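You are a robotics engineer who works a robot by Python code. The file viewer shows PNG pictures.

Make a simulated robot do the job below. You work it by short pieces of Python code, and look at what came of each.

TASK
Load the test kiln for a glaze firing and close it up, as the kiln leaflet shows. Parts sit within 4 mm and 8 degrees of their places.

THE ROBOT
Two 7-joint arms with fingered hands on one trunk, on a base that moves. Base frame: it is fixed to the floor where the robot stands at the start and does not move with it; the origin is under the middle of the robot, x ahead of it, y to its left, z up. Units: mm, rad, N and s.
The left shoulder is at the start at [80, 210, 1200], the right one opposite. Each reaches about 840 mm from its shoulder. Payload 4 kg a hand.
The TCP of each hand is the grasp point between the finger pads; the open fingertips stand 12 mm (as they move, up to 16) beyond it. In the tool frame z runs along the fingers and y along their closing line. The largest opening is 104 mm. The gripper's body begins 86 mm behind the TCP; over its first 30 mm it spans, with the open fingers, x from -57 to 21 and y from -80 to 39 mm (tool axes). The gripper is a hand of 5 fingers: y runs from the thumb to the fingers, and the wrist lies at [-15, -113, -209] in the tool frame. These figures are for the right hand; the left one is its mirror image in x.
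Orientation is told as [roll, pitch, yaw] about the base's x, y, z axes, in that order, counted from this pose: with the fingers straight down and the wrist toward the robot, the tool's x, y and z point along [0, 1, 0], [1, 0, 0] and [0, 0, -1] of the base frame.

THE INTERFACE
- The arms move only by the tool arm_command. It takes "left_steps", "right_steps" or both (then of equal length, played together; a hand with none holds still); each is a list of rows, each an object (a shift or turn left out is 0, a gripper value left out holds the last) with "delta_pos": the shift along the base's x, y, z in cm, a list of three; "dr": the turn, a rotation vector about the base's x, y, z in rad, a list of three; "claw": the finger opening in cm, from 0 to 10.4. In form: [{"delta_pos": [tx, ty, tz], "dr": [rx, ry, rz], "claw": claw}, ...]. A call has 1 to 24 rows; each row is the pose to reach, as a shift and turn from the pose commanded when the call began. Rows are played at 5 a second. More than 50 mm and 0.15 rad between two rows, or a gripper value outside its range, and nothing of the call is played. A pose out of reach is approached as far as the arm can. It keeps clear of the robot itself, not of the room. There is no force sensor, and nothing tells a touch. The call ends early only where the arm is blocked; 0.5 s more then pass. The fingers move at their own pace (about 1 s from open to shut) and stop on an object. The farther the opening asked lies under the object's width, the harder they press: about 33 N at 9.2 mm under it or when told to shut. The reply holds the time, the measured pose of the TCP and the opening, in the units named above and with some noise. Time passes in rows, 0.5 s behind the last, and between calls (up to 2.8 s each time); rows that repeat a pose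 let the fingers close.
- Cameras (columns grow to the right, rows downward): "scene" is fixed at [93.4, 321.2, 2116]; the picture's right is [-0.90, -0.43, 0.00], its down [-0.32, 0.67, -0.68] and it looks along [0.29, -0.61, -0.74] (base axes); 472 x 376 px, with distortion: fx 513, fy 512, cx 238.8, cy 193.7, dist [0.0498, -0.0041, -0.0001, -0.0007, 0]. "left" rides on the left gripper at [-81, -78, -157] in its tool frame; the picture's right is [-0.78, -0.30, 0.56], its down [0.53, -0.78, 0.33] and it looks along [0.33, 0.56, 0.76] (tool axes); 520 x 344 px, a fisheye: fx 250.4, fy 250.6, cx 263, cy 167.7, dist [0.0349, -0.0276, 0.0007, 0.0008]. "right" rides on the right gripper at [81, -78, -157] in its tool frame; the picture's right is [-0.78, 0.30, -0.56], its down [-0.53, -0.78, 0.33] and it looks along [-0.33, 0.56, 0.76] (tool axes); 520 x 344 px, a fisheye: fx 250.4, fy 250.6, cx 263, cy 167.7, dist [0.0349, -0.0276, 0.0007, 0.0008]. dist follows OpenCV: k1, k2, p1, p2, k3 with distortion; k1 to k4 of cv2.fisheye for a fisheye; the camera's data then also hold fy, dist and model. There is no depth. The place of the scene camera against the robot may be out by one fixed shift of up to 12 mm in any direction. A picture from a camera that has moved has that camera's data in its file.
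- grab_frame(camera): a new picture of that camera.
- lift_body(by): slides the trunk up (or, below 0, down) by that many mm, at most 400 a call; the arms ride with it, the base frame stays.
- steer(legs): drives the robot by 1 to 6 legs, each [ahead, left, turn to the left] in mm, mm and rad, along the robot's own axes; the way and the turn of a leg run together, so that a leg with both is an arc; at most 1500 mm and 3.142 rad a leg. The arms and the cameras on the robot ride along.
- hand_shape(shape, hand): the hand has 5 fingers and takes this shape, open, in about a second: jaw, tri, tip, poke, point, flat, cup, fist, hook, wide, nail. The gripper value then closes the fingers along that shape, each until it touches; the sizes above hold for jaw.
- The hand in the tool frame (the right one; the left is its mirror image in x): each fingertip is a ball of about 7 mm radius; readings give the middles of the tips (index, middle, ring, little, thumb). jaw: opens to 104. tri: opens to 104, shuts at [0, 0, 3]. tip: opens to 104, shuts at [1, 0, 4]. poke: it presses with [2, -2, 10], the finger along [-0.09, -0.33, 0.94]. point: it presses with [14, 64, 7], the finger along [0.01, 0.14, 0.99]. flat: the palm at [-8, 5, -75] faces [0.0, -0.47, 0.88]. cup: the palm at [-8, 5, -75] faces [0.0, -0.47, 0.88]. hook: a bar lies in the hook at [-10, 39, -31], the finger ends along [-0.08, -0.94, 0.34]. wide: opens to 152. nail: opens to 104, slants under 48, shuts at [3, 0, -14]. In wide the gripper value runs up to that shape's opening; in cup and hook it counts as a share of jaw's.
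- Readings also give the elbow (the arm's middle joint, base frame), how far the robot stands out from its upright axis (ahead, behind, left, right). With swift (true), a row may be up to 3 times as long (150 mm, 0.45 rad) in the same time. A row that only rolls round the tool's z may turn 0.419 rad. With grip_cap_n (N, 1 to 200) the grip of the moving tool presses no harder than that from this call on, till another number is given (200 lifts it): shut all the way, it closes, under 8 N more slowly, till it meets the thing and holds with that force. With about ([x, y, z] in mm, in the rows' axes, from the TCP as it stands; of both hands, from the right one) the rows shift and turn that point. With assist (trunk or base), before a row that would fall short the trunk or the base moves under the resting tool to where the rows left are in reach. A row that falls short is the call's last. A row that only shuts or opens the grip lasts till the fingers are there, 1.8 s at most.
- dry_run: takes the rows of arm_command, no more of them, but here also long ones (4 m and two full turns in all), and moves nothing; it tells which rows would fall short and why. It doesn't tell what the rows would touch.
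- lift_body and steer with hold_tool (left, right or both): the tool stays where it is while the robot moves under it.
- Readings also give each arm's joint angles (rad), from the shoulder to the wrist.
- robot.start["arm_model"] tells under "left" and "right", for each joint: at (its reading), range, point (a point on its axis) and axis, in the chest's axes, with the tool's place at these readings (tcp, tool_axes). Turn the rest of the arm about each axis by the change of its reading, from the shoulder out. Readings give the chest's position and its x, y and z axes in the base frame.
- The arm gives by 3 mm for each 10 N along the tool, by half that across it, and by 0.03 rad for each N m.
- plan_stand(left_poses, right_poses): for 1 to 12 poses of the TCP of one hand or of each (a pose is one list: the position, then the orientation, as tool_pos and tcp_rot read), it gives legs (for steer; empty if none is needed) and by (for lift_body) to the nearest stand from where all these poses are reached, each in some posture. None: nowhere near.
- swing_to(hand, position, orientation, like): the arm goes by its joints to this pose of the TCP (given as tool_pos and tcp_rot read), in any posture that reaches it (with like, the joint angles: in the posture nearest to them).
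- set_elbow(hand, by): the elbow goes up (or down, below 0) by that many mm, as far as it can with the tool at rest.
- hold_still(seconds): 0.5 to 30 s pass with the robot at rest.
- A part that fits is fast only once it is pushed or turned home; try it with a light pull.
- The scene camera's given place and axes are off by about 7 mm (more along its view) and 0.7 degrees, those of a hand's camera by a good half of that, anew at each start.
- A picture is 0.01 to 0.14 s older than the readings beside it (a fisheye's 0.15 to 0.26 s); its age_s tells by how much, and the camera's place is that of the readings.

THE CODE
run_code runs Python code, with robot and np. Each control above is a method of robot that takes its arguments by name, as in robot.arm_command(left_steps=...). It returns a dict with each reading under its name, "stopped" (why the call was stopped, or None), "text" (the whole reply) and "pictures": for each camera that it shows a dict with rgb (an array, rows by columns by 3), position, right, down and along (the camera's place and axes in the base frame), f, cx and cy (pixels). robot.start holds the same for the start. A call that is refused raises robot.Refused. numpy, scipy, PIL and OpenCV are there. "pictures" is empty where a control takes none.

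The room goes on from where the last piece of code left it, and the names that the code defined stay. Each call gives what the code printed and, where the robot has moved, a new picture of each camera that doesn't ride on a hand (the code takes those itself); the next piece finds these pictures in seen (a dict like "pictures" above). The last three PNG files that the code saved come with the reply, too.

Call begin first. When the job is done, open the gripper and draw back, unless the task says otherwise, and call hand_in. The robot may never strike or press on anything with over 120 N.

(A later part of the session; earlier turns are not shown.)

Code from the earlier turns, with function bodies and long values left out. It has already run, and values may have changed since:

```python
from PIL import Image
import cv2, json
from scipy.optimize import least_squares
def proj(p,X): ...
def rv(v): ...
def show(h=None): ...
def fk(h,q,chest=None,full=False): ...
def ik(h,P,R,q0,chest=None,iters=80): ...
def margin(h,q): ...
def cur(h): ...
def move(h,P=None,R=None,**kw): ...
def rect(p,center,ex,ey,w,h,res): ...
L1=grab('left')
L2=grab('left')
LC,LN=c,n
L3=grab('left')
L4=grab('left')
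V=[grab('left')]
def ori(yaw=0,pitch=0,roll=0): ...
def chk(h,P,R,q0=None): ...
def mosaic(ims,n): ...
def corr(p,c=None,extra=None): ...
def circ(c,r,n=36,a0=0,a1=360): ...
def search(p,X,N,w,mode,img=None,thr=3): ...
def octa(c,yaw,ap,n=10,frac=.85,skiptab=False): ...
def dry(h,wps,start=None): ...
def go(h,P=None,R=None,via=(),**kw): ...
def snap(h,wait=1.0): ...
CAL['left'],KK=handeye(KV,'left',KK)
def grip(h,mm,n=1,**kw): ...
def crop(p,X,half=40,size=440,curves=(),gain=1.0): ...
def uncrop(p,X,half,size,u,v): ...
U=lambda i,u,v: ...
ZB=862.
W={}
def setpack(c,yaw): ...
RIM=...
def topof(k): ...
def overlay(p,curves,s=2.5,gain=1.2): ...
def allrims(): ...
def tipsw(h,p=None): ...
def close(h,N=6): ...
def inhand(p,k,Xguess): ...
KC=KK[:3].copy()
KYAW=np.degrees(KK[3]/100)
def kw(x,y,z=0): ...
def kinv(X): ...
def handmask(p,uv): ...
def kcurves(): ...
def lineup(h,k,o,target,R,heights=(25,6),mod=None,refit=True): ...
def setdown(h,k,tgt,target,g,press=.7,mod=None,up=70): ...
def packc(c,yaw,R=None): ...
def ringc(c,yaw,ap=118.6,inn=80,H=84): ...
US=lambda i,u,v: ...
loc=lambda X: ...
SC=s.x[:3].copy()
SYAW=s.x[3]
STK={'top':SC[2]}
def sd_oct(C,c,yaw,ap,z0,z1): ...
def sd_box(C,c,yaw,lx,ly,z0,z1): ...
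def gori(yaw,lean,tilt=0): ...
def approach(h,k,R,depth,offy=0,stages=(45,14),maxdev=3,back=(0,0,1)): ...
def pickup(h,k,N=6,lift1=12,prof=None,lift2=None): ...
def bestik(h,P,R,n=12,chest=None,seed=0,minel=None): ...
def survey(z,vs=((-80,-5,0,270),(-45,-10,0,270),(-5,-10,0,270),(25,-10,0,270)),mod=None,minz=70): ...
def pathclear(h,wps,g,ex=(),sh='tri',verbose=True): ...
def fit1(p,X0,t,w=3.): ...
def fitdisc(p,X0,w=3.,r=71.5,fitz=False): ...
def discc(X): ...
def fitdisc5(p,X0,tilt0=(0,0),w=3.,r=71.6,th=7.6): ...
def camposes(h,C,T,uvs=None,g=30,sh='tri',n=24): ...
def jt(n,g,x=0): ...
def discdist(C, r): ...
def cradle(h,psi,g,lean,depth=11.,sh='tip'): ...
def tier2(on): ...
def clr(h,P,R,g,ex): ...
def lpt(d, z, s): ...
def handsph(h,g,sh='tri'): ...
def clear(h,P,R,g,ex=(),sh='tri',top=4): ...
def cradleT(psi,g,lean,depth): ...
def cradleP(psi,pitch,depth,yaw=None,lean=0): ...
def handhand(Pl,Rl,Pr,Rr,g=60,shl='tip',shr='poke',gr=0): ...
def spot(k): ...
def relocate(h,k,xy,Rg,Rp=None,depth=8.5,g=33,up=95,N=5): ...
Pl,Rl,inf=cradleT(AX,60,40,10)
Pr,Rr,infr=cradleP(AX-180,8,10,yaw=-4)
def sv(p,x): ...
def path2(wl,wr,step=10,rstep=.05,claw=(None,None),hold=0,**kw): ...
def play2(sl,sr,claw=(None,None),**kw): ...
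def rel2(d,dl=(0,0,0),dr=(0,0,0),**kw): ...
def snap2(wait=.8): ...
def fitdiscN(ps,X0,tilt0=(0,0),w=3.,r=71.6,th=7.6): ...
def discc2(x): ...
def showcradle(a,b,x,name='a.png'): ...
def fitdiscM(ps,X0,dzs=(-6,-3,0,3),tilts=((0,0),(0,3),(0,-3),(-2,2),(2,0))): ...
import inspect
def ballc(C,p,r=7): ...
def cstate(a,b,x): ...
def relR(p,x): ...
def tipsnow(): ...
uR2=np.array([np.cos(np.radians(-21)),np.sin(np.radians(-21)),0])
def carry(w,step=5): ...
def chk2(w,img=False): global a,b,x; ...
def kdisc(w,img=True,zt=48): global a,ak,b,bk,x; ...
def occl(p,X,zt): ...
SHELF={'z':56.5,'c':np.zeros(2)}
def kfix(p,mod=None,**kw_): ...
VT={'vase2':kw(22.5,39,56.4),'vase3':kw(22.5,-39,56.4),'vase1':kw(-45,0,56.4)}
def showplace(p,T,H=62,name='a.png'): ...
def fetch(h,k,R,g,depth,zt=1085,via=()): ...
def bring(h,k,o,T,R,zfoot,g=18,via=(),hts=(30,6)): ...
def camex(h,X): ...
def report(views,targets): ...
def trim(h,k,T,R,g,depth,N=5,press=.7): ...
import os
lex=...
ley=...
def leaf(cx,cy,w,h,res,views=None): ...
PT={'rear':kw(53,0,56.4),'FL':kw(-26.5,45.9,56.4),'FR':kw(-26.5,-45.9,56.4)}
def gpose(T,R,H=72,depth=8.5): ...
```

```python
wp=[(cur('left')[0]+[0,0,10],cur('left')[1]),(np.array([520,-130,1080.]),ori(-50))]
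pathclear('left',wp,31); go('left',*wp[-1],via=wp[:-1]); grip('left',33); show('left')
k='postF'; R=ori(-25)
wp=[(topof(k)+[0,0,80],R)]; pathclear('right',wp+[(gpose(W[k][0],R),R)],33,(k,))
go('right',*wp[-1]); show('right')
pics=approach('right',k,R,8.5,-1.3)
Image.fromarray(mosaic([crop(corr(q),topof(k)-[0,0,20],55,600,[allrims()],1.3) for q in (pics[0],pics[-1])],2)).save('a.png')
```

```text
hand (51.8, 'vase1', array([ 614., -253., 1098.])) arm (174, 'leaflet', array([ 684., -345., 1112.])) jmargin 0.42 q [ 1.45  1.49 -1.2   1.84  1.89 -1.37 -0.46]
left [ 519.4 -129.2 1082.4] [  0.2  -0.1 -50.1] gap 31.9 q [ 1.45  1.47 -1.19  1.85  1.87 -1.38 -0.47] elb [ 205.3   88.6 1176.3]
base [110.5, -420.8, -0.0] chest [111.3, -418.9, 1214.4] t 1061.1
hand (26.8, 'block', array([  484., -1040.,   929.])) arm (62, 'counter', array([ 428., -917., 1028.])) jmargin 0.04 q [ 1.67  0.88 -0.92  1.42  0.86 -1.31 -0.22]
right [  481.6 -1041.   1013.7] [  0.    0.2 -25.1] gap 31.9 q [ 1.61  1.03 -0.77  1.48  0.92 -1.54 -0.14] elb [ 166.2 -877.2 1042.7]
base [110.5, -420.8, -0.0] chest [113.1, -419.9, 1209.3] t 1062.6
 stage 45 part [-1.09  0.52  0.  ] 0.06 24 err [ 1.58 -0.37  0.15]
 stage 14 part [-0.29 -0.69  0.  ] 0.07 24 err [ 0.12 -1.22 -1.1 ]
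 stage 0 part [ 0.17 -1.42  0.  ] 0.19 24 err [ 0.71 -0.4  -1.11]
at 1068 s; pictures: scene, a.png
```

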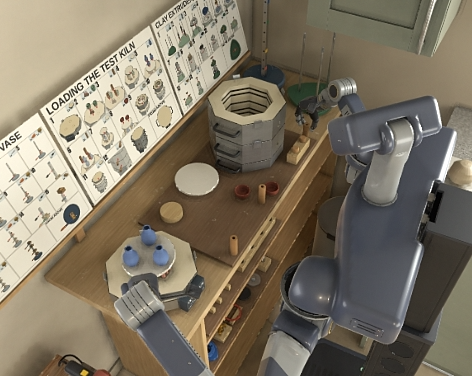

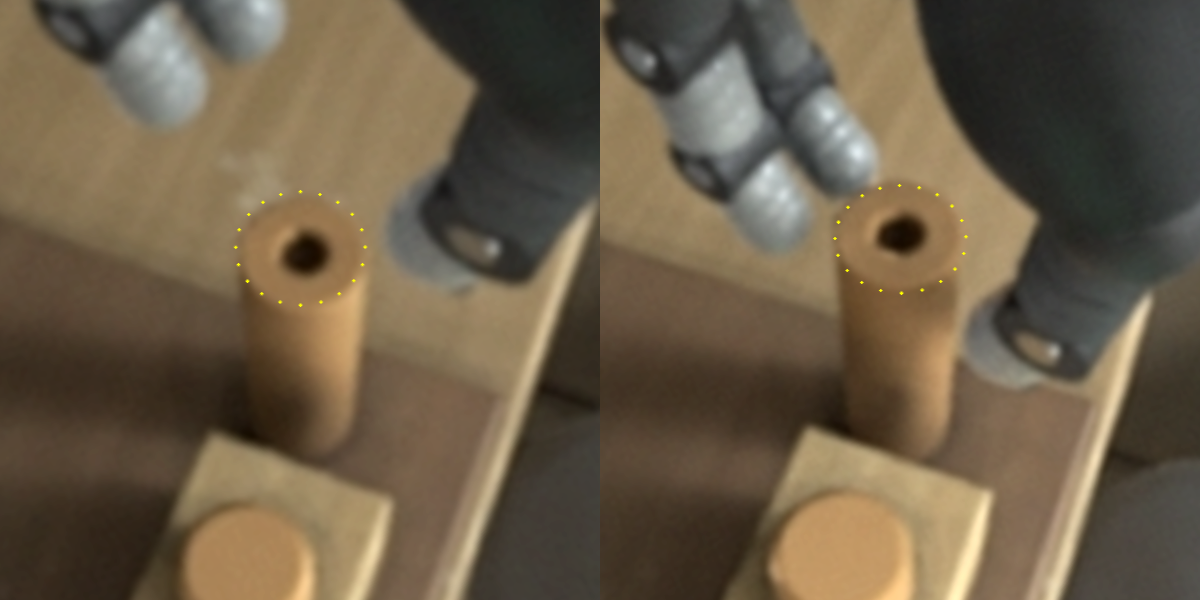

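```python
o=pickup('right',k,6,lift2=[0,0,85])
Rp=ori(-5); T=PT['rear']; Pt=T+[0,0,72]-Rp@o
wp=[(np.array([430,-900,1030.]),ori(-5)),(np.array([450,-740,1045.]),ori(5)),(np.array([620,-560,1110.]),ori(0)),(np.r_[Pt[0]-10,-430,1126],Rp),(np.r_[Pt[:2],1126],Rp)]
pathclear('right',wp+[(Pt,Rp)],20,(k,)); print(dry('right',wp+[(Pt,Rp)]))
```

```text
gap 14.8 [[9.3, 12.9, 4.5], [-9.6, 12.6, 4.1], [-25.3, -5.5, -63.4], [-36.7, -5.9, -68.6], [0.2, -18.1, 3.6]]
[-0.24 -2.15 -5.63] [-2.41 -0.61  0.  ] 0.14 24
[-0.11 -1.58 -5.63] 0.25 24 gap 15.0
hand (23.3, 'vase3', array([ 719., -308., 1042.])) arm (52, 'counter', array([ 434., -864., 1033.])) jmargin 0.1 q [-0.23  1.47 -1.17  0.91  0.65 -1.53  1.1 ]
(True, 'every row is in reach')
at 1075 s; pictures: scene, a.png
```

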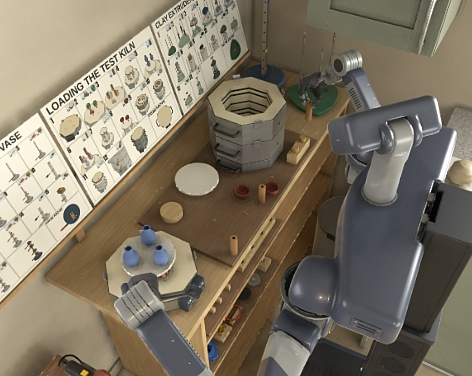

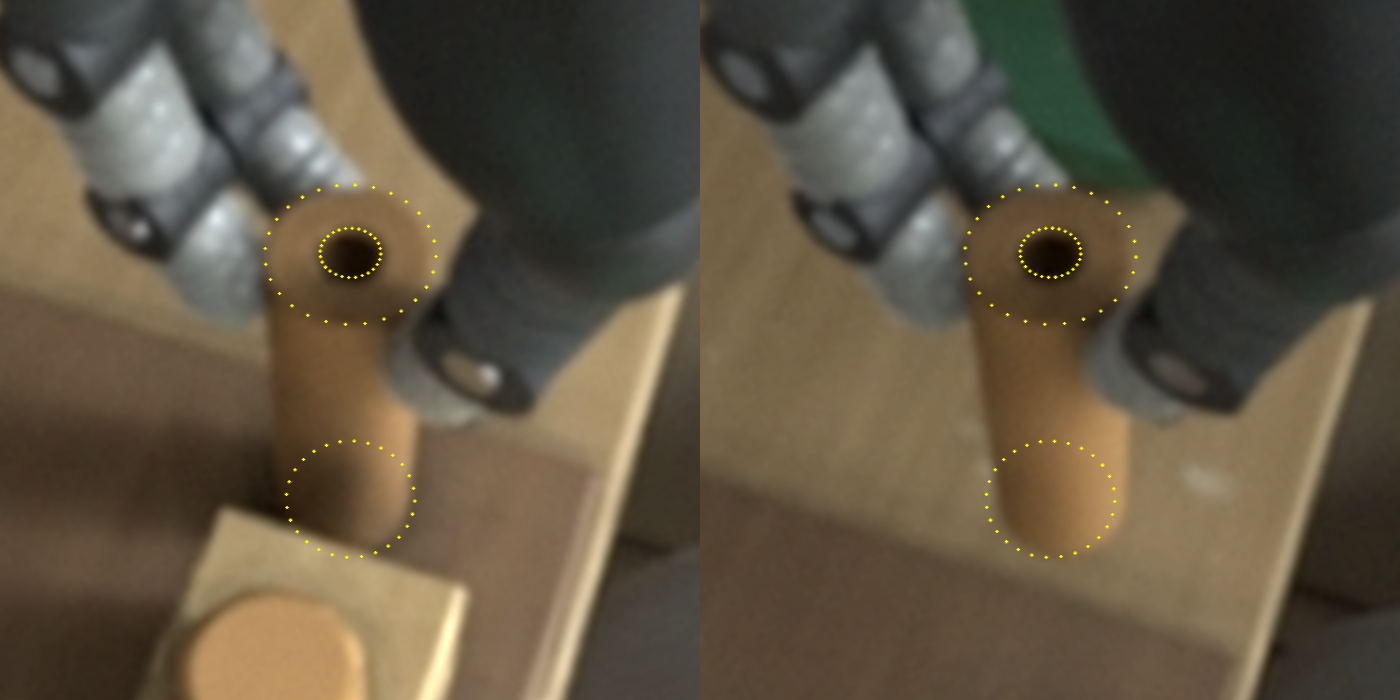

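```python
go('right',*wp[-1],via=wp[:-1],step=25)
move('right',Pt+[0,0,22],Rp,step=12)
def fitfoot(p,top,H=72,r=10.9):
    q=corr(p); f=np.array(top,float)-[0,0,H]; rgb=p['rgb'].astype(float); img=(rgb[...,0]-rgb[...,2])/(rgb.sum(2)+20)*400
    def pts(f):
        X,N=circ(f,r,32); d=q['position']-f; d[2]=0; d/=np.linalg.norm(d); ok=N@d>-.05
        return X[ok],N[ok]
    for it in range(4):
        X,N=pts(f); m_,n_,ok=search(q,X,N,3 if it<2 else 1.3,'down',img=img,thr=3); f0=f.copy()
        s=least_squares(lambda y:((proj(q,X+[y[0],y[1],0])-m_)*n_).sum(1)[ok],[0,0],loss='soft_l1',f_scale=.3); f=f0+[*s.x,0]
    return f,round(float(np.sqrt(np.median(s.fun**2))),2),int(ok.sum())
def postlook(h,k,o,T):
    p=kfix(snap(h,.8)); t,Rt=p['T']; X,e,n=fit1(p,t+Rt@o,W[k][1],2.); f,e2,n2=fitfoot(p,X)
    print('fix',p['fix'],'top',(X-T-[0,0,72]).round(1),e,n,'foot',(f-T).round(1),e2,n2)
    Image.fromarray(np.hstack([crop(corr(p),(X+f)/2,55,700,[circ(X,11,24)[0],circ(f,11,24)[0],circ(T,11,24)[0]],1.1),crop(corr(p),kw(0,0,40),150,700,[discc2(np.r_[kw(*SHELF['c'],SHELF['z']),0,0]),octa(KC,np.radians(KYAW),KK[6])[0]],1.1)])).save('a.png')
    return p,X,f
p,X,f=postlook('right',k,o,T)
```

```text
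fix (array([ 0.11, -0.68, -0.71]), 66, 0.18) top [-1.2 -0.6 22.5] 0.24 24 foot [-2.8 -1.5 22.5] 0.08 17
at 1087 s; pictures: scene, a.png
```

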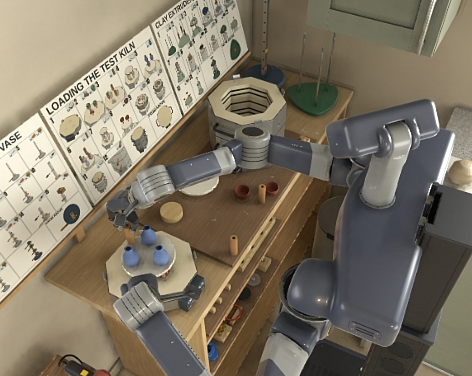

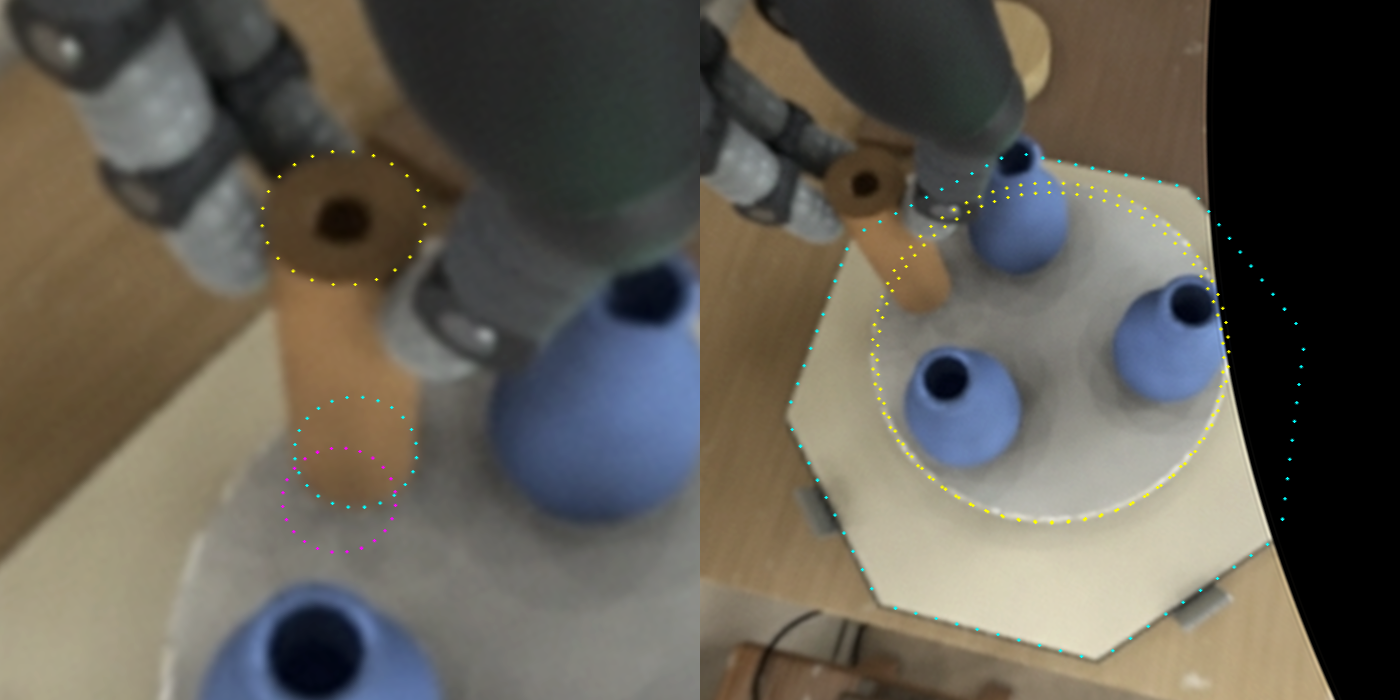

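```python
def postfix(h,p,X,f,T,hgt,gain=1.,rot=True):
    ax=(X-f)/np.linalg.norm(X-f); w=np.cross(ax,[0,0,1.]) if rot else np.zeros(3); dR=rv(w*gain)
    P,R=cur(h); t=p['T'][0]; f2=t+dR@(f-t); X2=t+dR@(X-t)
    c2=f2*.7+X2*.3; d=np.r_[(T-c2)[:2]*gain,T[2]+hgt-f2[2]]
    move(h,P+d,dR@R,step=6)
postfix('right',p,X,f,T,5); p,X,f=postlook('right',k,o,T)
```

```text
fix (array([ 0.1 , -0.71, -0.54]), 55, 0.18) top [ 0.3 -0.6  5.1] 0.24 24 foot [ 0.1 -0.8  5.1] 0.07 16
at 1089 s; pictures: scene, a.png
```

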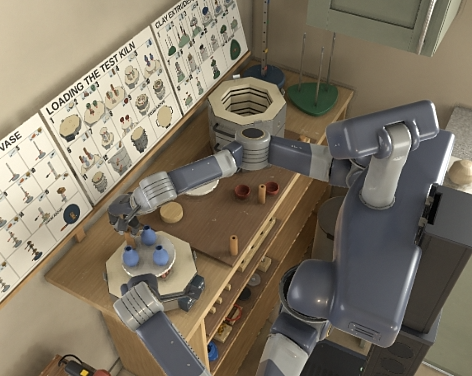

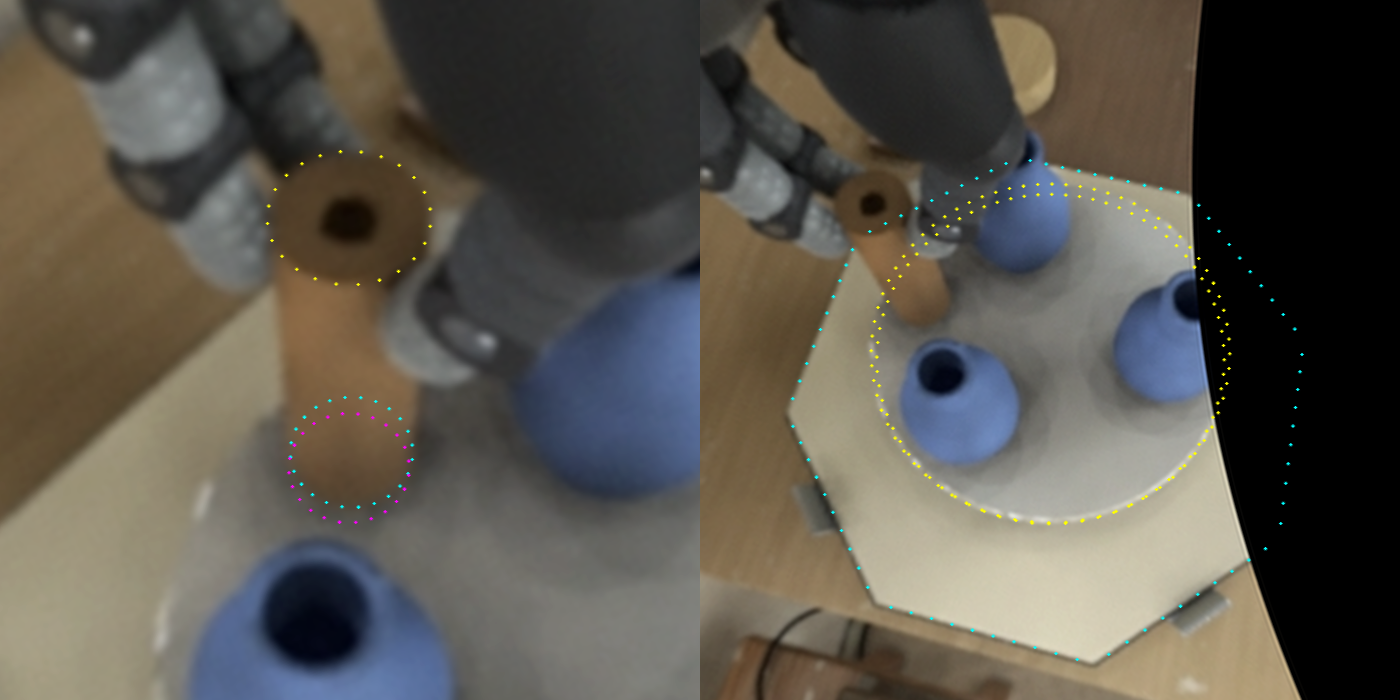

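```python
def postdown(h,k,X,f,T,press=1.2,up=70):
    c2=f*.7+X*.3; tgt=cur(h)[0]+np.r_[(T-c2)[:2]*.7,T[2]-f[2]]
    move(h,tgt+[0,0,3],step=3)
    p1,p2=setdown(h,k,tgt,T,33,press=press,up=up); showplace(p2,T,72)
postdown('right',k,X,f,T,up=60)
```

```text
released: off [0.16 0.33 0.  ] 0.26 24 gap 32.5
clear: off [0.49 0.85 0.  ] 0.3 24
at 1096 s; pictures: scene, a.png
```

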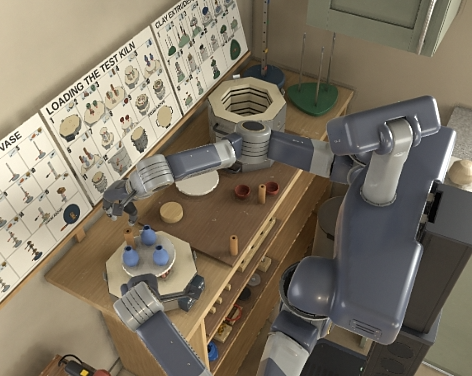

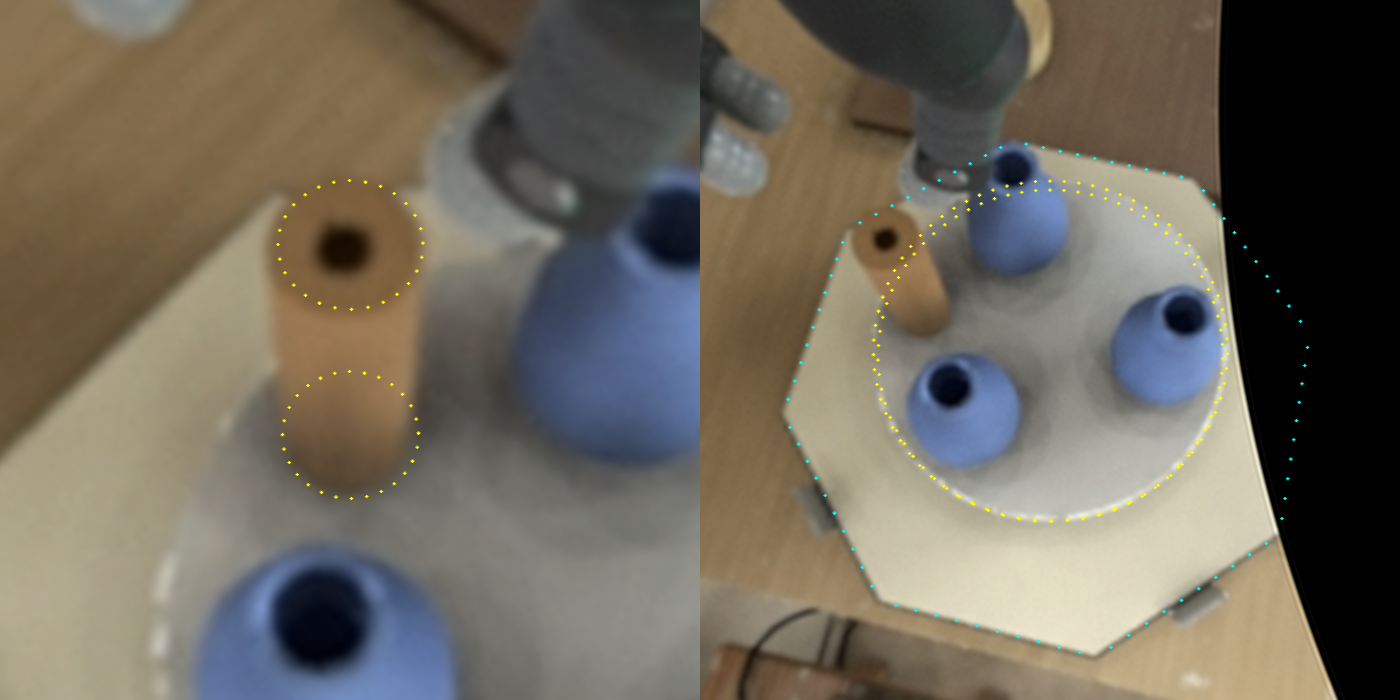

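```python
wp=[(np.array([690,-430,1105.]),ori(-5)),(np.array([600,-600,1060.]),ori(5)),(np.array([450,-740,1040.]),ori(10)),(np.array([430,-900,1030.]),ori(0))]
w1,w2=pathclear('right',wp,33); assert w1[0]>20
go('right',*wp[-1],via=wp[:-1]); show('right')
k='postA'; R=ori(-65)
fetch('left',k,R,33,8.5,zt=1095,via=[(np.array([480,-300,1095.]),R)])
```

```text
hand (44.6, 'postF', array([ 716., -324., 1101.])) arm (64, 'counter', array([ 432., -882., 1031.])) jmargin 0.03 q [ 1.84  0.94 -0.87  1.9   1.25 -1.71 -0.29]
right [ 427.3 -899.8 1029.3] [0.1 0.1 0.1] gap 32.5 q [ 1.81  0.9  -0.81  1.92  1.22 -1.77 -0.3 ] elb [ 121.  -842.7 1015.2]
base [110.5, -420.8, -0.0] chest [112.9, -419.0, 1213.2] t 1101.0
hand (70.4, 'postA', array([ 498., -482., 1014.])) arm (177, 'parts', array([ 498., -482., 1014.])) jmargin 0.41 q [ 0.39  1.67 -1.6   1.89  1.39 -0.91  0.45]
 stage 45 part [0.22 0.94 0.  ] 0.1 24 err [-1.89 -0.11 -1.71]
 stage 14 part [-1.08  1.25  0.  ] 0.2 24 err [-0.97  0.21  0.15]
 stage 0 part [-0.55  1.22  0.  ] 0.09 24 err [0.33 0.34 0.13]
at 1111 s; pictures: scene, a.png
```

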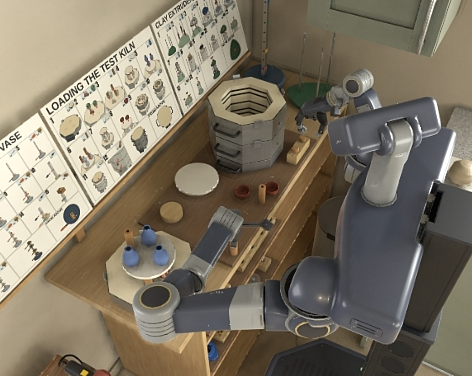

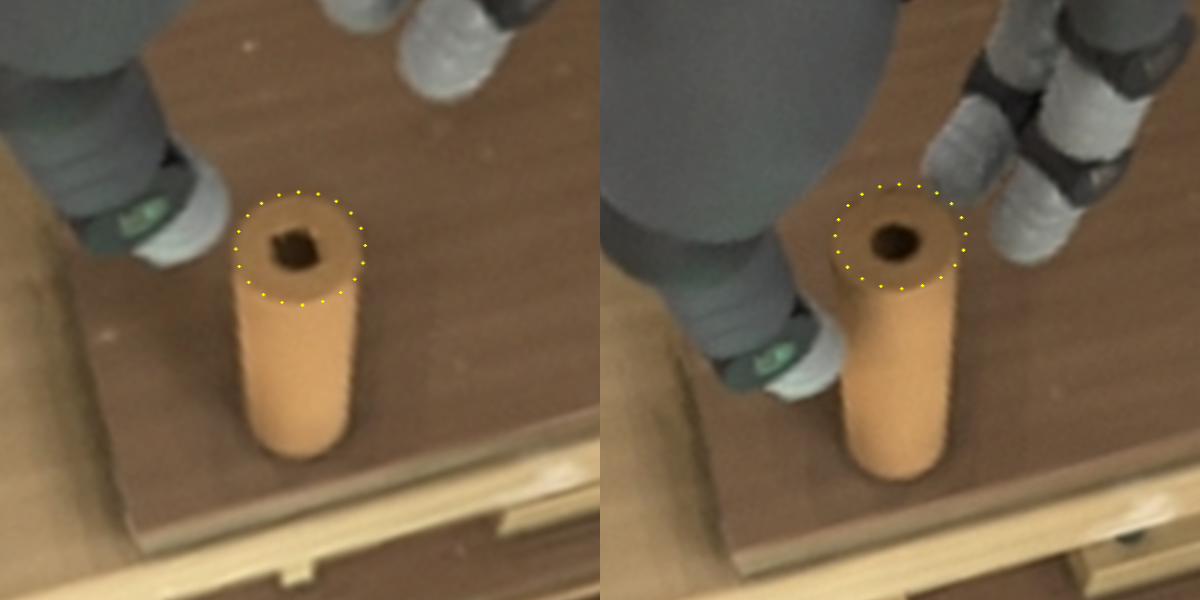

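```python
o=pickup('left',k,6,lift2=[0,0,80]); assert np.hypot(*o[:2])<3.5
T=PT['FL']; Rp=ori(-64); Pt=T+[0,0,72]-Rp@o
wp=[(np.r_[cur('left')[0][:2],1126],Rp),(np.r_[Pt[:2],1126],Rp)]
w1,w2=pathclear('left',wp+[(Pt,Rp)],33,(k,)); assert w1[0]>7
go('left',*wp[-1],via=wp[:-1],step=25); move('left',Pt+[0,0,22],Rp,step=12)
p,X,f=postlook('left',k,o,T)
postfix('left',p,X,f,T,5); p,X,f=postlook('left',k,o,T)
```

```text
gap 15.7 [[-9.0, 12.0, 3.5], [8.2, 15.2, 3.7], [25.2, -5.9, -65.2], [35.9, -6.2, -70.2], [0.7, -18.0, 2.8]]
[ 1.21 -0.4  -5.48] [0.57 0.57 0.  ] 0.16 24
[ 1.25 -0.39 -5.48] 0.2 24 gap 15.7
hand (11.2, 'vase1', array([ 640., -258., 1042.])) arm (181, 'leaflet', array([ 640., -258., 1042.])) jmargin 0.29 q [ 0.85  1.5  -1.32  1.46  1.79 -1.25 -0.55]
fix (array([ 0.19, -0.15, -0.07]), 61, 0.14) top [ 1.4  1.6 23.2] 0.17 24 foot [-1.4  0.5 23.2] 0.09 16
fix (array([-0.22,  0.02,  0.16]), 63, 0.18) top [-0.   0.   4.6] 0.07 24 foot [-0.1 -2.1  4.6] 0.17 16
at 1126 s; pictures: scene, a.png
```

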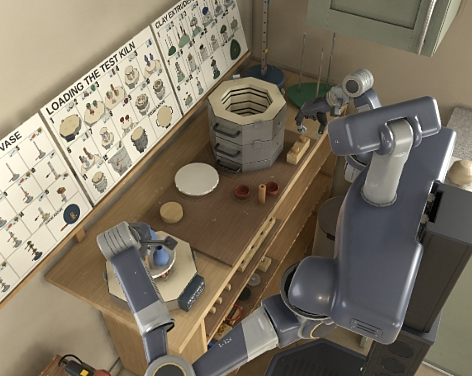

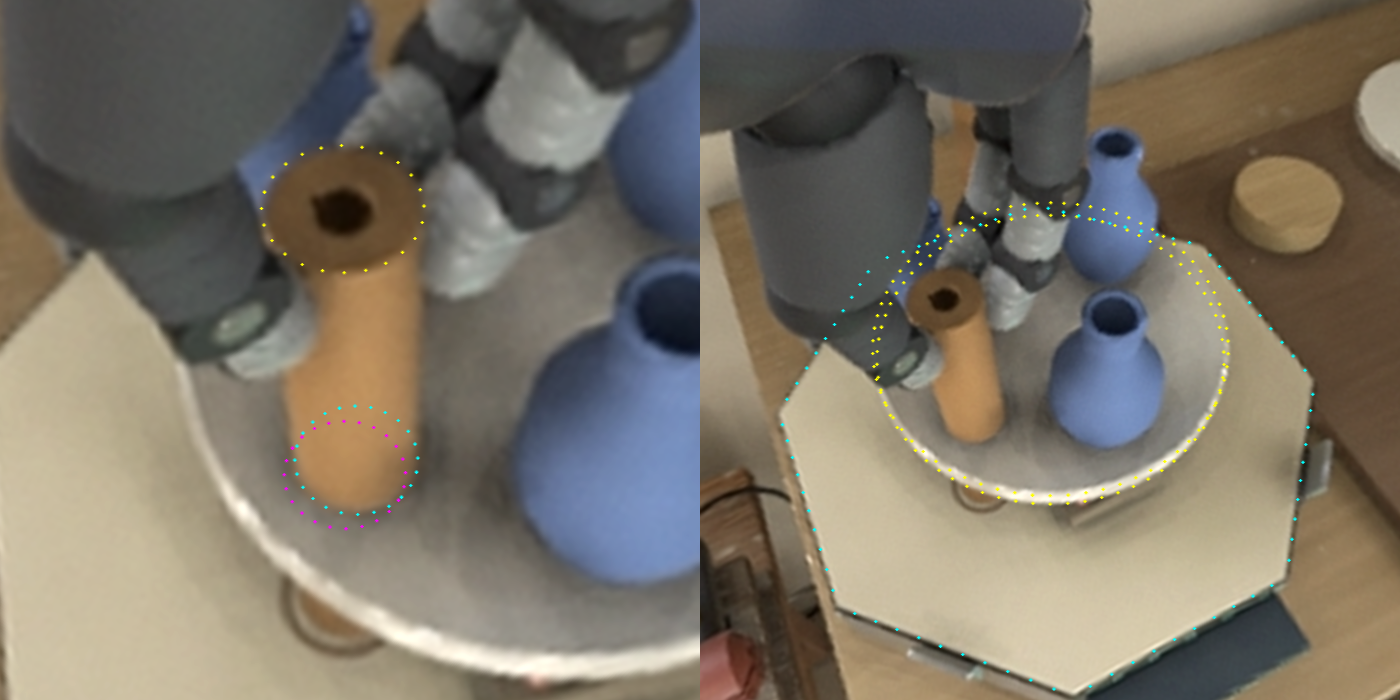

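```python
postfix('left',p,X,f,T,4,gain=.8); p,X,f=postlook('left',k,o,T)
assert np.hypot(*(X-f)[:2])<2 and np.hypot(*(f-T)[:2])<2
postdown('left',k,X,f,T,up=65)
```

```text
fix (array([-0.2 ,  0.4 , -0.67]), 61, 0.17) top [-0.4  0.4  3.9] 0.08 24 foot [-0.4  0.8  3.9] 0.17 17
released: off [1.75 0.3  0.  ] 0.08 24 gap 31.8
clear: off [1.27 0.39 0.  ] 0.08 24
at 1135 s; pictures: scene, a.png
```

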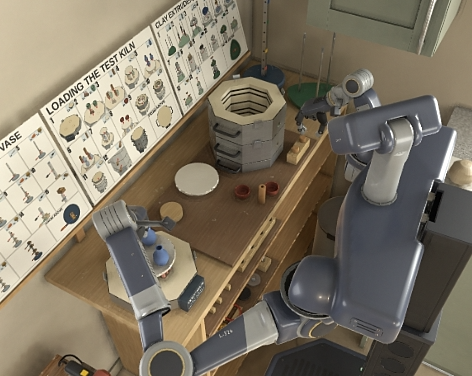

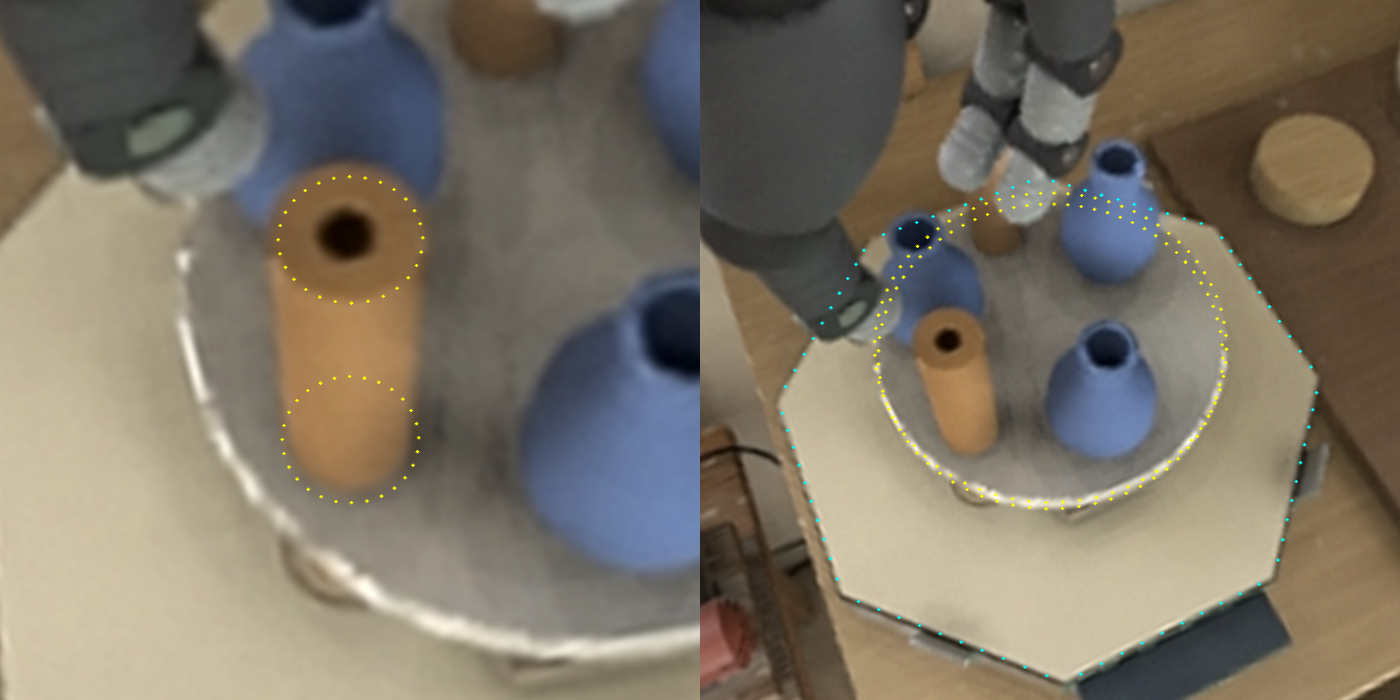

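```python
k='postD'; R=ori(-55)
for hz in (80,0): print(handhand(gpose(W[k][0],R)+[0,0,hz],R,*cur('right'),33,'tri','tri',33))
fetch('left',k,R,33,8.5,zt=1105,via=[(np.array([520,-430,1095.]),R)])
```

```text
90.5
121.5
hand (48.3, 'postA', array([ 639., -260., 1106.])) arm (173, 'stack', array([ 504., -701., 1014.])) jmargin 0.36 q [-0.38  1.66 -1.66  1.22  1.26 -1.01  0.77]
 stage 45 part [-0.41 -0.14  0.  ] 0.08 24 err [ 0.08  0.2  -0.74]
 stage 14 part [-0.51  0.96  0.  ] 0.19 24 err [-0.27 -0.09 -0.17]
 stage 0 part [-0.05  0.79  0.  ] 0.27 24 err [-0.02  0.09 -0.2 ]
at 1144 s; pictures: scene, a.png
```

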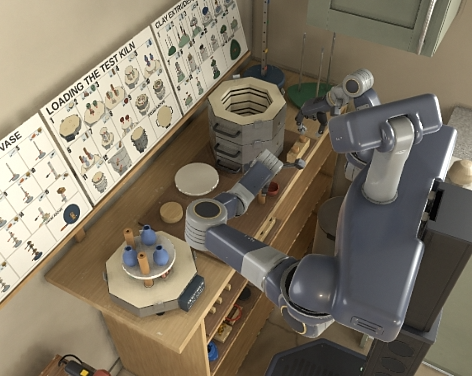

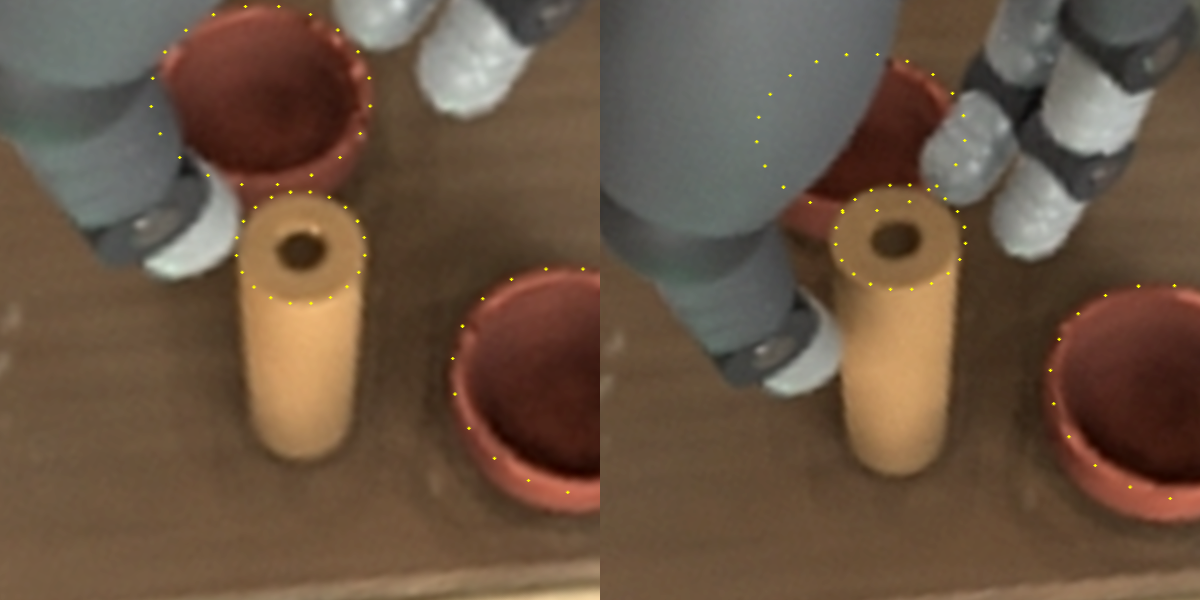

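```python
o=pickup('left',k,6,lift2=[0,0,70]); assert np.hypot(*o[:2])<3.5
T=PT['FR']; Rp=ori(-48); Pt=T+[0,0,72]-Rp@o
wp=[(np.array([560,-540,1110.]),Rp),(np.r_[Pt[0]-15,Pt[1]-60,1126],Rp),(np.r_[Pt[:2],1126],Rp)]
w1,w2=pathclear('left',wp+[(Pt,Rp)],33,(k,)); assert w1[0]>7
go('left',*wp[-1],via=wp[:-1],step=25); move('left',Pt+[0,0,22],Rp,step=12)
p,X,f=postlook('left',k,o,T)
postfix('left',p,X,f,T,5); p,X,f=postlook('left',k,o,T)
```

```text
gap 16.4 [[-8.9, 15.0, 4.1], [8.8, 15.2, 4.8], [24.3, -6.2, -64.3], [37.0, -5.6, -69.1], [0.0, -15.7, 2.8]]
[-0.16  1.03 -5.21] [ 1.28 -1.35  0.  ] 0.18 24
[-0.16  0.69 -5.21] 0.2 24 gap 14.7
hand (12.0, 'vase1', array([ 634., -348., 1043.])) arm (183, 'stack', array([ 510., -686., 1020.])) jmargin 0.31 q [ 0.69  1.6  -1.44  1.62  1.54 -1.05  0.1 ]
fix (array([ 0.25, -0.21, -0.46]), 62, 0.18) top [ 1.2  1.  23.1] 0.17 24 foot [ 0.7  2.8 23.1] 0.14 17
fix (array([ 0.04,  0.11, -0.21]), 55, 0.17) top [ 0.5 -0.3  4.9] 0.17 24 foot [ 0.1 -0.2  4.9] 0.08 16
at 1159 s; pictures: scene, a.png
```

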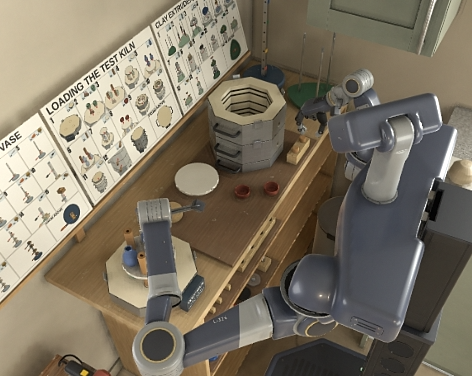

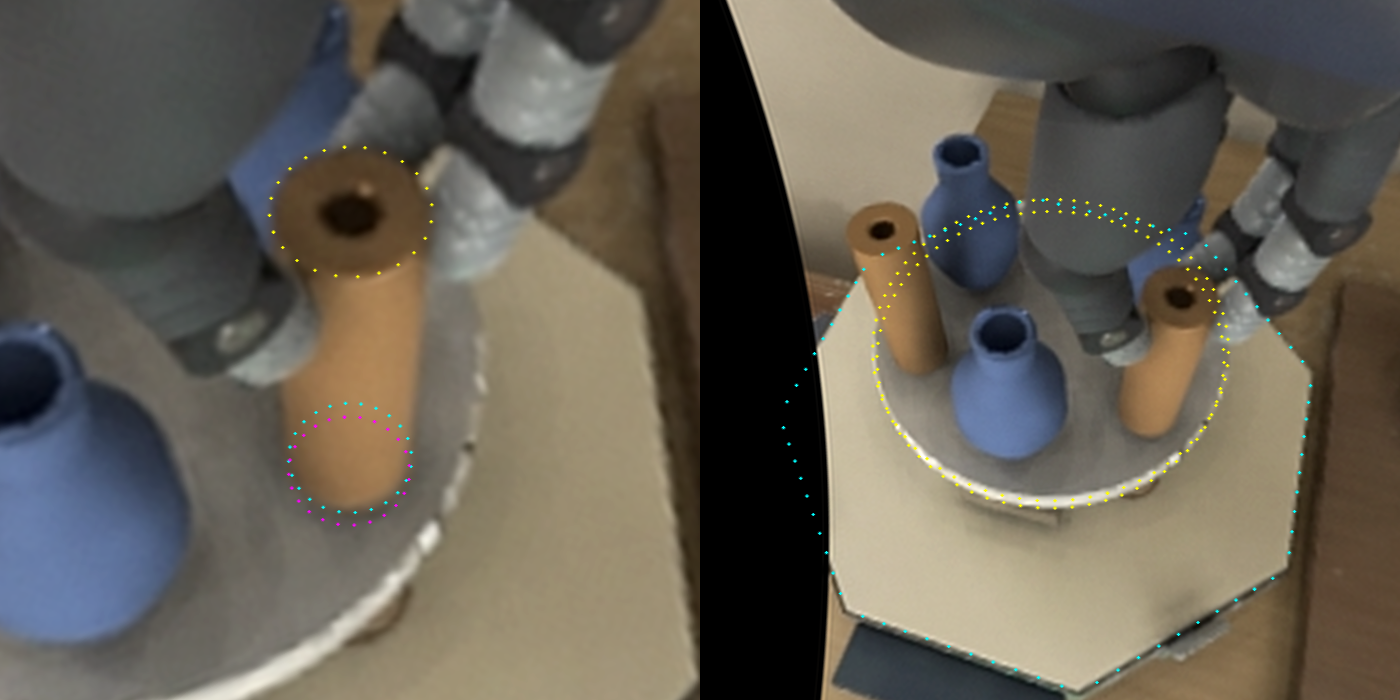

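```python
postdown('left',k,X,f+[.9,0,0],T,up=70)
vs=survey(100,vs=((-80,-5,0,270),(-45,-10,0,270),(-5,-10,0,270)),minz=95)
print([v['fix'] for v in vs])
TG2=dict(VT,postF=PT['rear'],postA=PT['FL'],postD=PT['FR'])
report(vs,TG2)
Image.fromarray(mosaic([crop(corr(p),kw(0,0,80),130,520,[np.vstack([circ(T_+[0,0,RIM[W[k_][1]][0]],10.5,20)[0] for k_,T_ in TG2.items()])],1.1) for p in vs],3)).save('a.png')
```

```text
released: off [0.8  0.64 0.  ] 0.15 24 gap 31.0
clear: off [0.37 0.3  0.  ] 0.08 24
[(array([ 0.31,  0.08, -0.83]), 84, 0.17), (array([ 0.53, -0.3 ,  0.31]), 81, 0.18), (array([ 0.56,  0.04, -0.18]), 77, 0.11)]
vase2 off [-0.1  1.3  0.4] r 6.9 0.17 3
vase3 off [-0.4  2.2  0.8] r 6.9 0.08 3
vase1 off [0.5 0.7 0.8] r 6.9 0.1 3
postF off [-0.5  1.5  0.3] r 3.7 0.08 3
postA off [ 1.   0.1 -0.5] r 3.9 0.08 3
postD off [0.2 0.6 0.1] r 3.9 0.17 3
at 1173 s; pictures: scene, a.png
```

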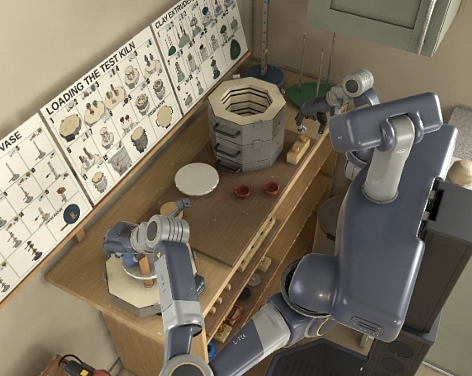

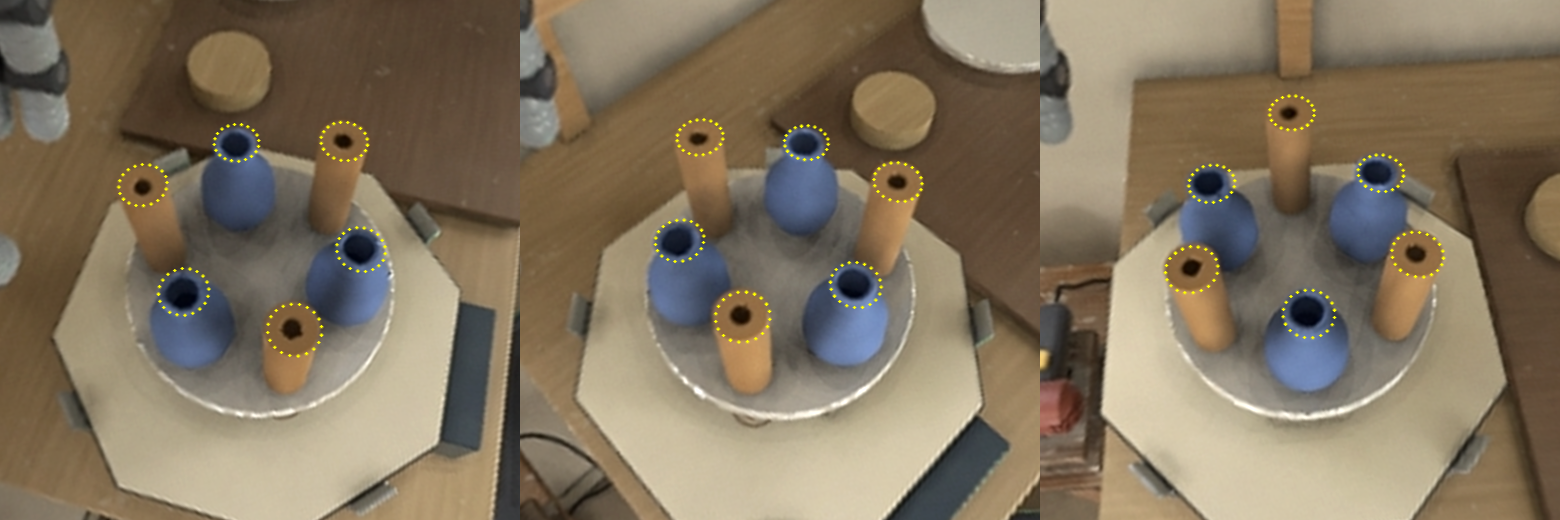

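```python
oL=np.array([-55.1,10.3,-9.0]); oR=np.array([67.4,-27.4,-6.6])
c2=W['shelf2'][0].copy(); T2=kw(0,0,128.6)
def armclear(h,q,chest=None):
    pts=fk(h,q,chest,True)[2]; out={}
    for nm,(i,j,r) in dict(upper=(1,3,60),fore=(3,5,50),wrist=(5,6,50)).items():
        C=np.linspace(pts[i],pts[j],12)
        out[nm]=(round(float(sd_oct(C,SC,SYAW,122,ZB,STK['top']+15).min()-r)),round(float(sd_box(C,kw(157+105,-200),KYAW,210,1500,1053,1072).min()-r)),round(float((((C-LC)@LN)+np.maximum(1070-C[:,2],0)*3).min()-r)))
    return out,pts[3].round(),pts[5].round()
def rP(pitch,yaw=-4,out=0):
    R=gori(yaw,0,pitch); tip=np.array([1.9,0,2.5]); return oR+Rr@tip-R@tip+uR2*out,R
for pitch in (0,3,8):
  for yaw in (-4,6):
    for out in (0,12):
        P,R=rP(pitch,yaw,out); q,e,er=ik('right',c2+P,R,[0.3,1.3,-1.48,.89,.97,-1.08,.73])
        print(pitch,yaw,out,clear('right',c2+P,R,0,('shelf2',),'poke',3),q,round(e,1),armclear('right',q))
q,e,er=ik('left',c2+oL,Rl,[0.3,1.13,-1.63,1.39,1.03,-.53,-.8]); print(clear('left',c2+oL,Rl,58,('shelf2',),'tip'),q,e,armclear('left',q))
print('place')
for dz in (0,32):
    q,e,er=ik('right',T2+oR+[0,0,dz],Rr,[-0.18,1.45,-1.43,.78,.95,-1.32,1.07]); print(clear('right',T2+oR+[0,0,dz],Rr,0,('shelf2',),'poke'),q,e,margin('right',q).min(),armclear('right',q))
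    q,e,er=ik('left',T2+oL+[0,0,dz],Rl,[1.11,1.18,-1.61,1.84,1.54,-.78,-1.41]); print(clear('left',T2+oL+[0,0,dz],Rl,58,('shelf2',),'tip'),q,e,margin('left',q).min(),armclear('left',q))
```

```text
0 -4 0 [(4.7, 'handles'), (5.6, 'board'), (35.4, 'stack')] [ 0.67  1.24 -1.49  0.94  0.97 -0.84  0.48] 0.0 ({'upper': (86, 329, 329), 'fore': (-2, 64, 66), 'wrist': (30, 24, 51)}, array([ 401., -819., 1121.]), array([ 681., -715., 1087.]))
0 -4 12 [(1.3, 'handles'), (5.6, 'board'), (29.0, 'ledge')] [ 0.63  1.25 -1.48  0.87  1.01 -0.83  0.43] 0.0 ({'upper': (79, 323, 322), 'fore': (-2, 53, 55), 'wrist': (26, 13, 40)}, array([ 408., -811., 1122.]), array([ 693., -720., 1087.]))
0 6 0 [(-11.5, 'handles'), (5.6, 'board'), (16.5, 'stack')] [ 0.68  1.23 -1.46  0.9   1.14 -0.81  0.17] 0.0 ({'upper': (88, 332, 331), 'fore': (-16, 60, 61), 'wrist': (10, 20, 47)}, array([ 398., -821., 1118.]), array([ 685., -735., 1087.]))
0 6 12 [(-14.8, 'handles'), (5.6, 'board'), (13.1, 'stack')] [ 0.64  1.24 -1.44  0.82  1.17 -0.8   0.11] 0.0 ({'upper': (81, 325, 324), 'fore': (-16, 48, 50), 'wrist': (7, 10, 36)}, array([ 406., -812., 1120.]), array([ 696., -740., 1087.]))
3 -4 0 [(5.7, 'board'), (6.2, 'handles'), (31.0, 'ledge')] [ 0.63  1.25 -1.47  0.88  1.03 -0.89  0.43] 0.1 ({'upper': (79, 322, 322), 'fore': (1, 54, 57), 'wrist': (30, 15, 38)}, array([ 409., -811., 1124.]), array([ 692., -716., 1093.]))
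3 -4 12 [(2.8, 'handles'), (5.7, 'board'), (20.0, 'ledge')] [ 0.59  1.26 -1.45  0.8   1.06 -0.88  0.37] 0.0 ({'upper': (73, 316, 316), 'fore': (-4, 43, 45), 'wrist': (26, 4, 26)}, array([ 416., -803., 1126.]), array([ 704., -721., 1093.]))
3 6 0 [(-7.8, 'handles'), (5.7, 'board'), (19.9, 'stack')] [ 0.64  1.25 -1.44  0.84  1.17 -0.86  0.13] 0.0 ({'upper': (80, 324, 323), 'fore': (-11, 50, 52), 'wrist': (13, 12, 33)}, array([ 407., -813., 1122.]), array([ 696., -734., 1093.]))
3 6 12 [(-10.6, 'handles'), (5.7, 'board'), (16.6, 'stack')] [ 0.59  1.26 -1.41  0.75  1.21 -0.85  0.07] 0.0 ({'upper': (74, 317, 317), 'fore': (-13, 38, 41), 'wrist': (9, 1, 22)}, array([ 415., -803., 1124.]), array([ 707., -738., 1093.]))
8 -4 0 [(5.7, 'board'), (9.4, 'handles'), (16.0, 'ledge')] [ 0.56  1.28 -1.43  0.76  1.11 -0.97  0.33] 0.1 ({'upper': (71, 310, 311), 'fore': (1, 37, 40), 'wrist': (30, 0, 18)}, array([ 423., -796., 1131.]), array([ 712., -718., 1101.]))
8 -4 12 [(5.0, 'ledge'), (5.7, 'board'), (9.0, 'handles')] [ 0.51  1.29 -1.41  0.67  1.14 -0.95  0.27] 0.1 ({'upper': (74, 303, 305), 'fore': (3, 27, 29), 'wrist': (26, -10, 7)}, array([ 431., -786., 1133.]), array([ 723., -722., 1101.]))
8 6 0 [(-0.3, 'handles'), (5.7, 'board'), (13.1, 'ledge')] [ 0.56  1.28 -1.4   0.72  1.23 -0.95  0.06] 0.0 ({'upper': (71, 310, 311), 'fore': (-6, 34, 36), 'wrist': (17, -3, 14)}, array([ 423., -796., 1129.]), array([ 715., -732., 1101.]))
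8 6 12 [(1.2, 'handles'), (2.1, 'ledge'), (5.7, 'board')] [ 0.51  1.29 -1.38  0.62  1.26 -0.94 -0.  ] 0.1 ({'upper': (75, 303, 304), 'fore': (-4, 23, 24), 'wrist': (13, -14, 3)}, array([ 431., -785., 1132.]), array([ 726., -736., 1101.]))
[(3.6, 'board'), (30.4, 'bowl1'), (34.7, 'handles'), (70.7, 'stack')] [-0.28  1.17 -1.48  0.82  1.07 -0.46 -0.77] 0.02916688126469201 ({'upper': (456, 305, 305), 'fore': (200, 184, 238), 'wrist': (155, 159, 248)}, array([ 460., -264., 1100.]), array([ 572., -538., 1045.]))
place
[(10.2, 'postF'), (31.1, 'vase3'), (43.1, 'ledge'), (43.5, 'leaflet')] [-0.18  1.58 -1.37  0.76  1.01 -1.44  1.01] 0.0037535027518138028 0.5673435544558347 ({'upper': (209, 286, 283), 'fore': (219, 208, 167), 'wrist': (416, 140, 119)}, array([ 489., -592., 1219.]), array([ 647., -341., 1264.]))
[(7.0, 'postA'), (15.4, 'vase1'), (16.8, 'postD'), (53.7, 'shelf1')] [ 1.07  1.33 -1.43  1.88  1.66 -0.9  -1.29] 0.0008315747676614063 0.6868288736289212 ({'upper': (672, 478, 482), 'fore': (584, 300, 302), 'wrist': (532, 256, 261)}, array([ 311.,   57., 1145.]), array([ 508., -161., 1209.]))
[(21.3, 'postF'), (43.0, 'vase3'), (51.2, 'leaflet'), (51.5, 'ledge')] [-0.2   1.64 -1.35  0.73  1.03 -1.48  0.98] 0.012552276551104396 0.5231500304284347 ({'upper': (221, 295, 288), 'fore': (231, 232, 175), 'wrist': (425, 163, 127)}, array([ 488., -588., 1236.]), array([ 647., -341., 1296.]))
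[(18.5, 'postA'), (24.3, 'postD'), (30.7, 'vase1'), (63.0, 'vase2')] [ 1.06  1.4  -1.35  1.88  1.71 -0.95 -1.25] 0.002831577886571885 0.6892944375297967 ({'upper': (672, 474, 480), 'fore': (591, 314, 309), 'wrist': (537, 268, 268)}, array([ 317.,   58., 1162.]), array([ 508., -161., 1241.]))
at 1173 s; pictures: none, as the robot has not moved
```

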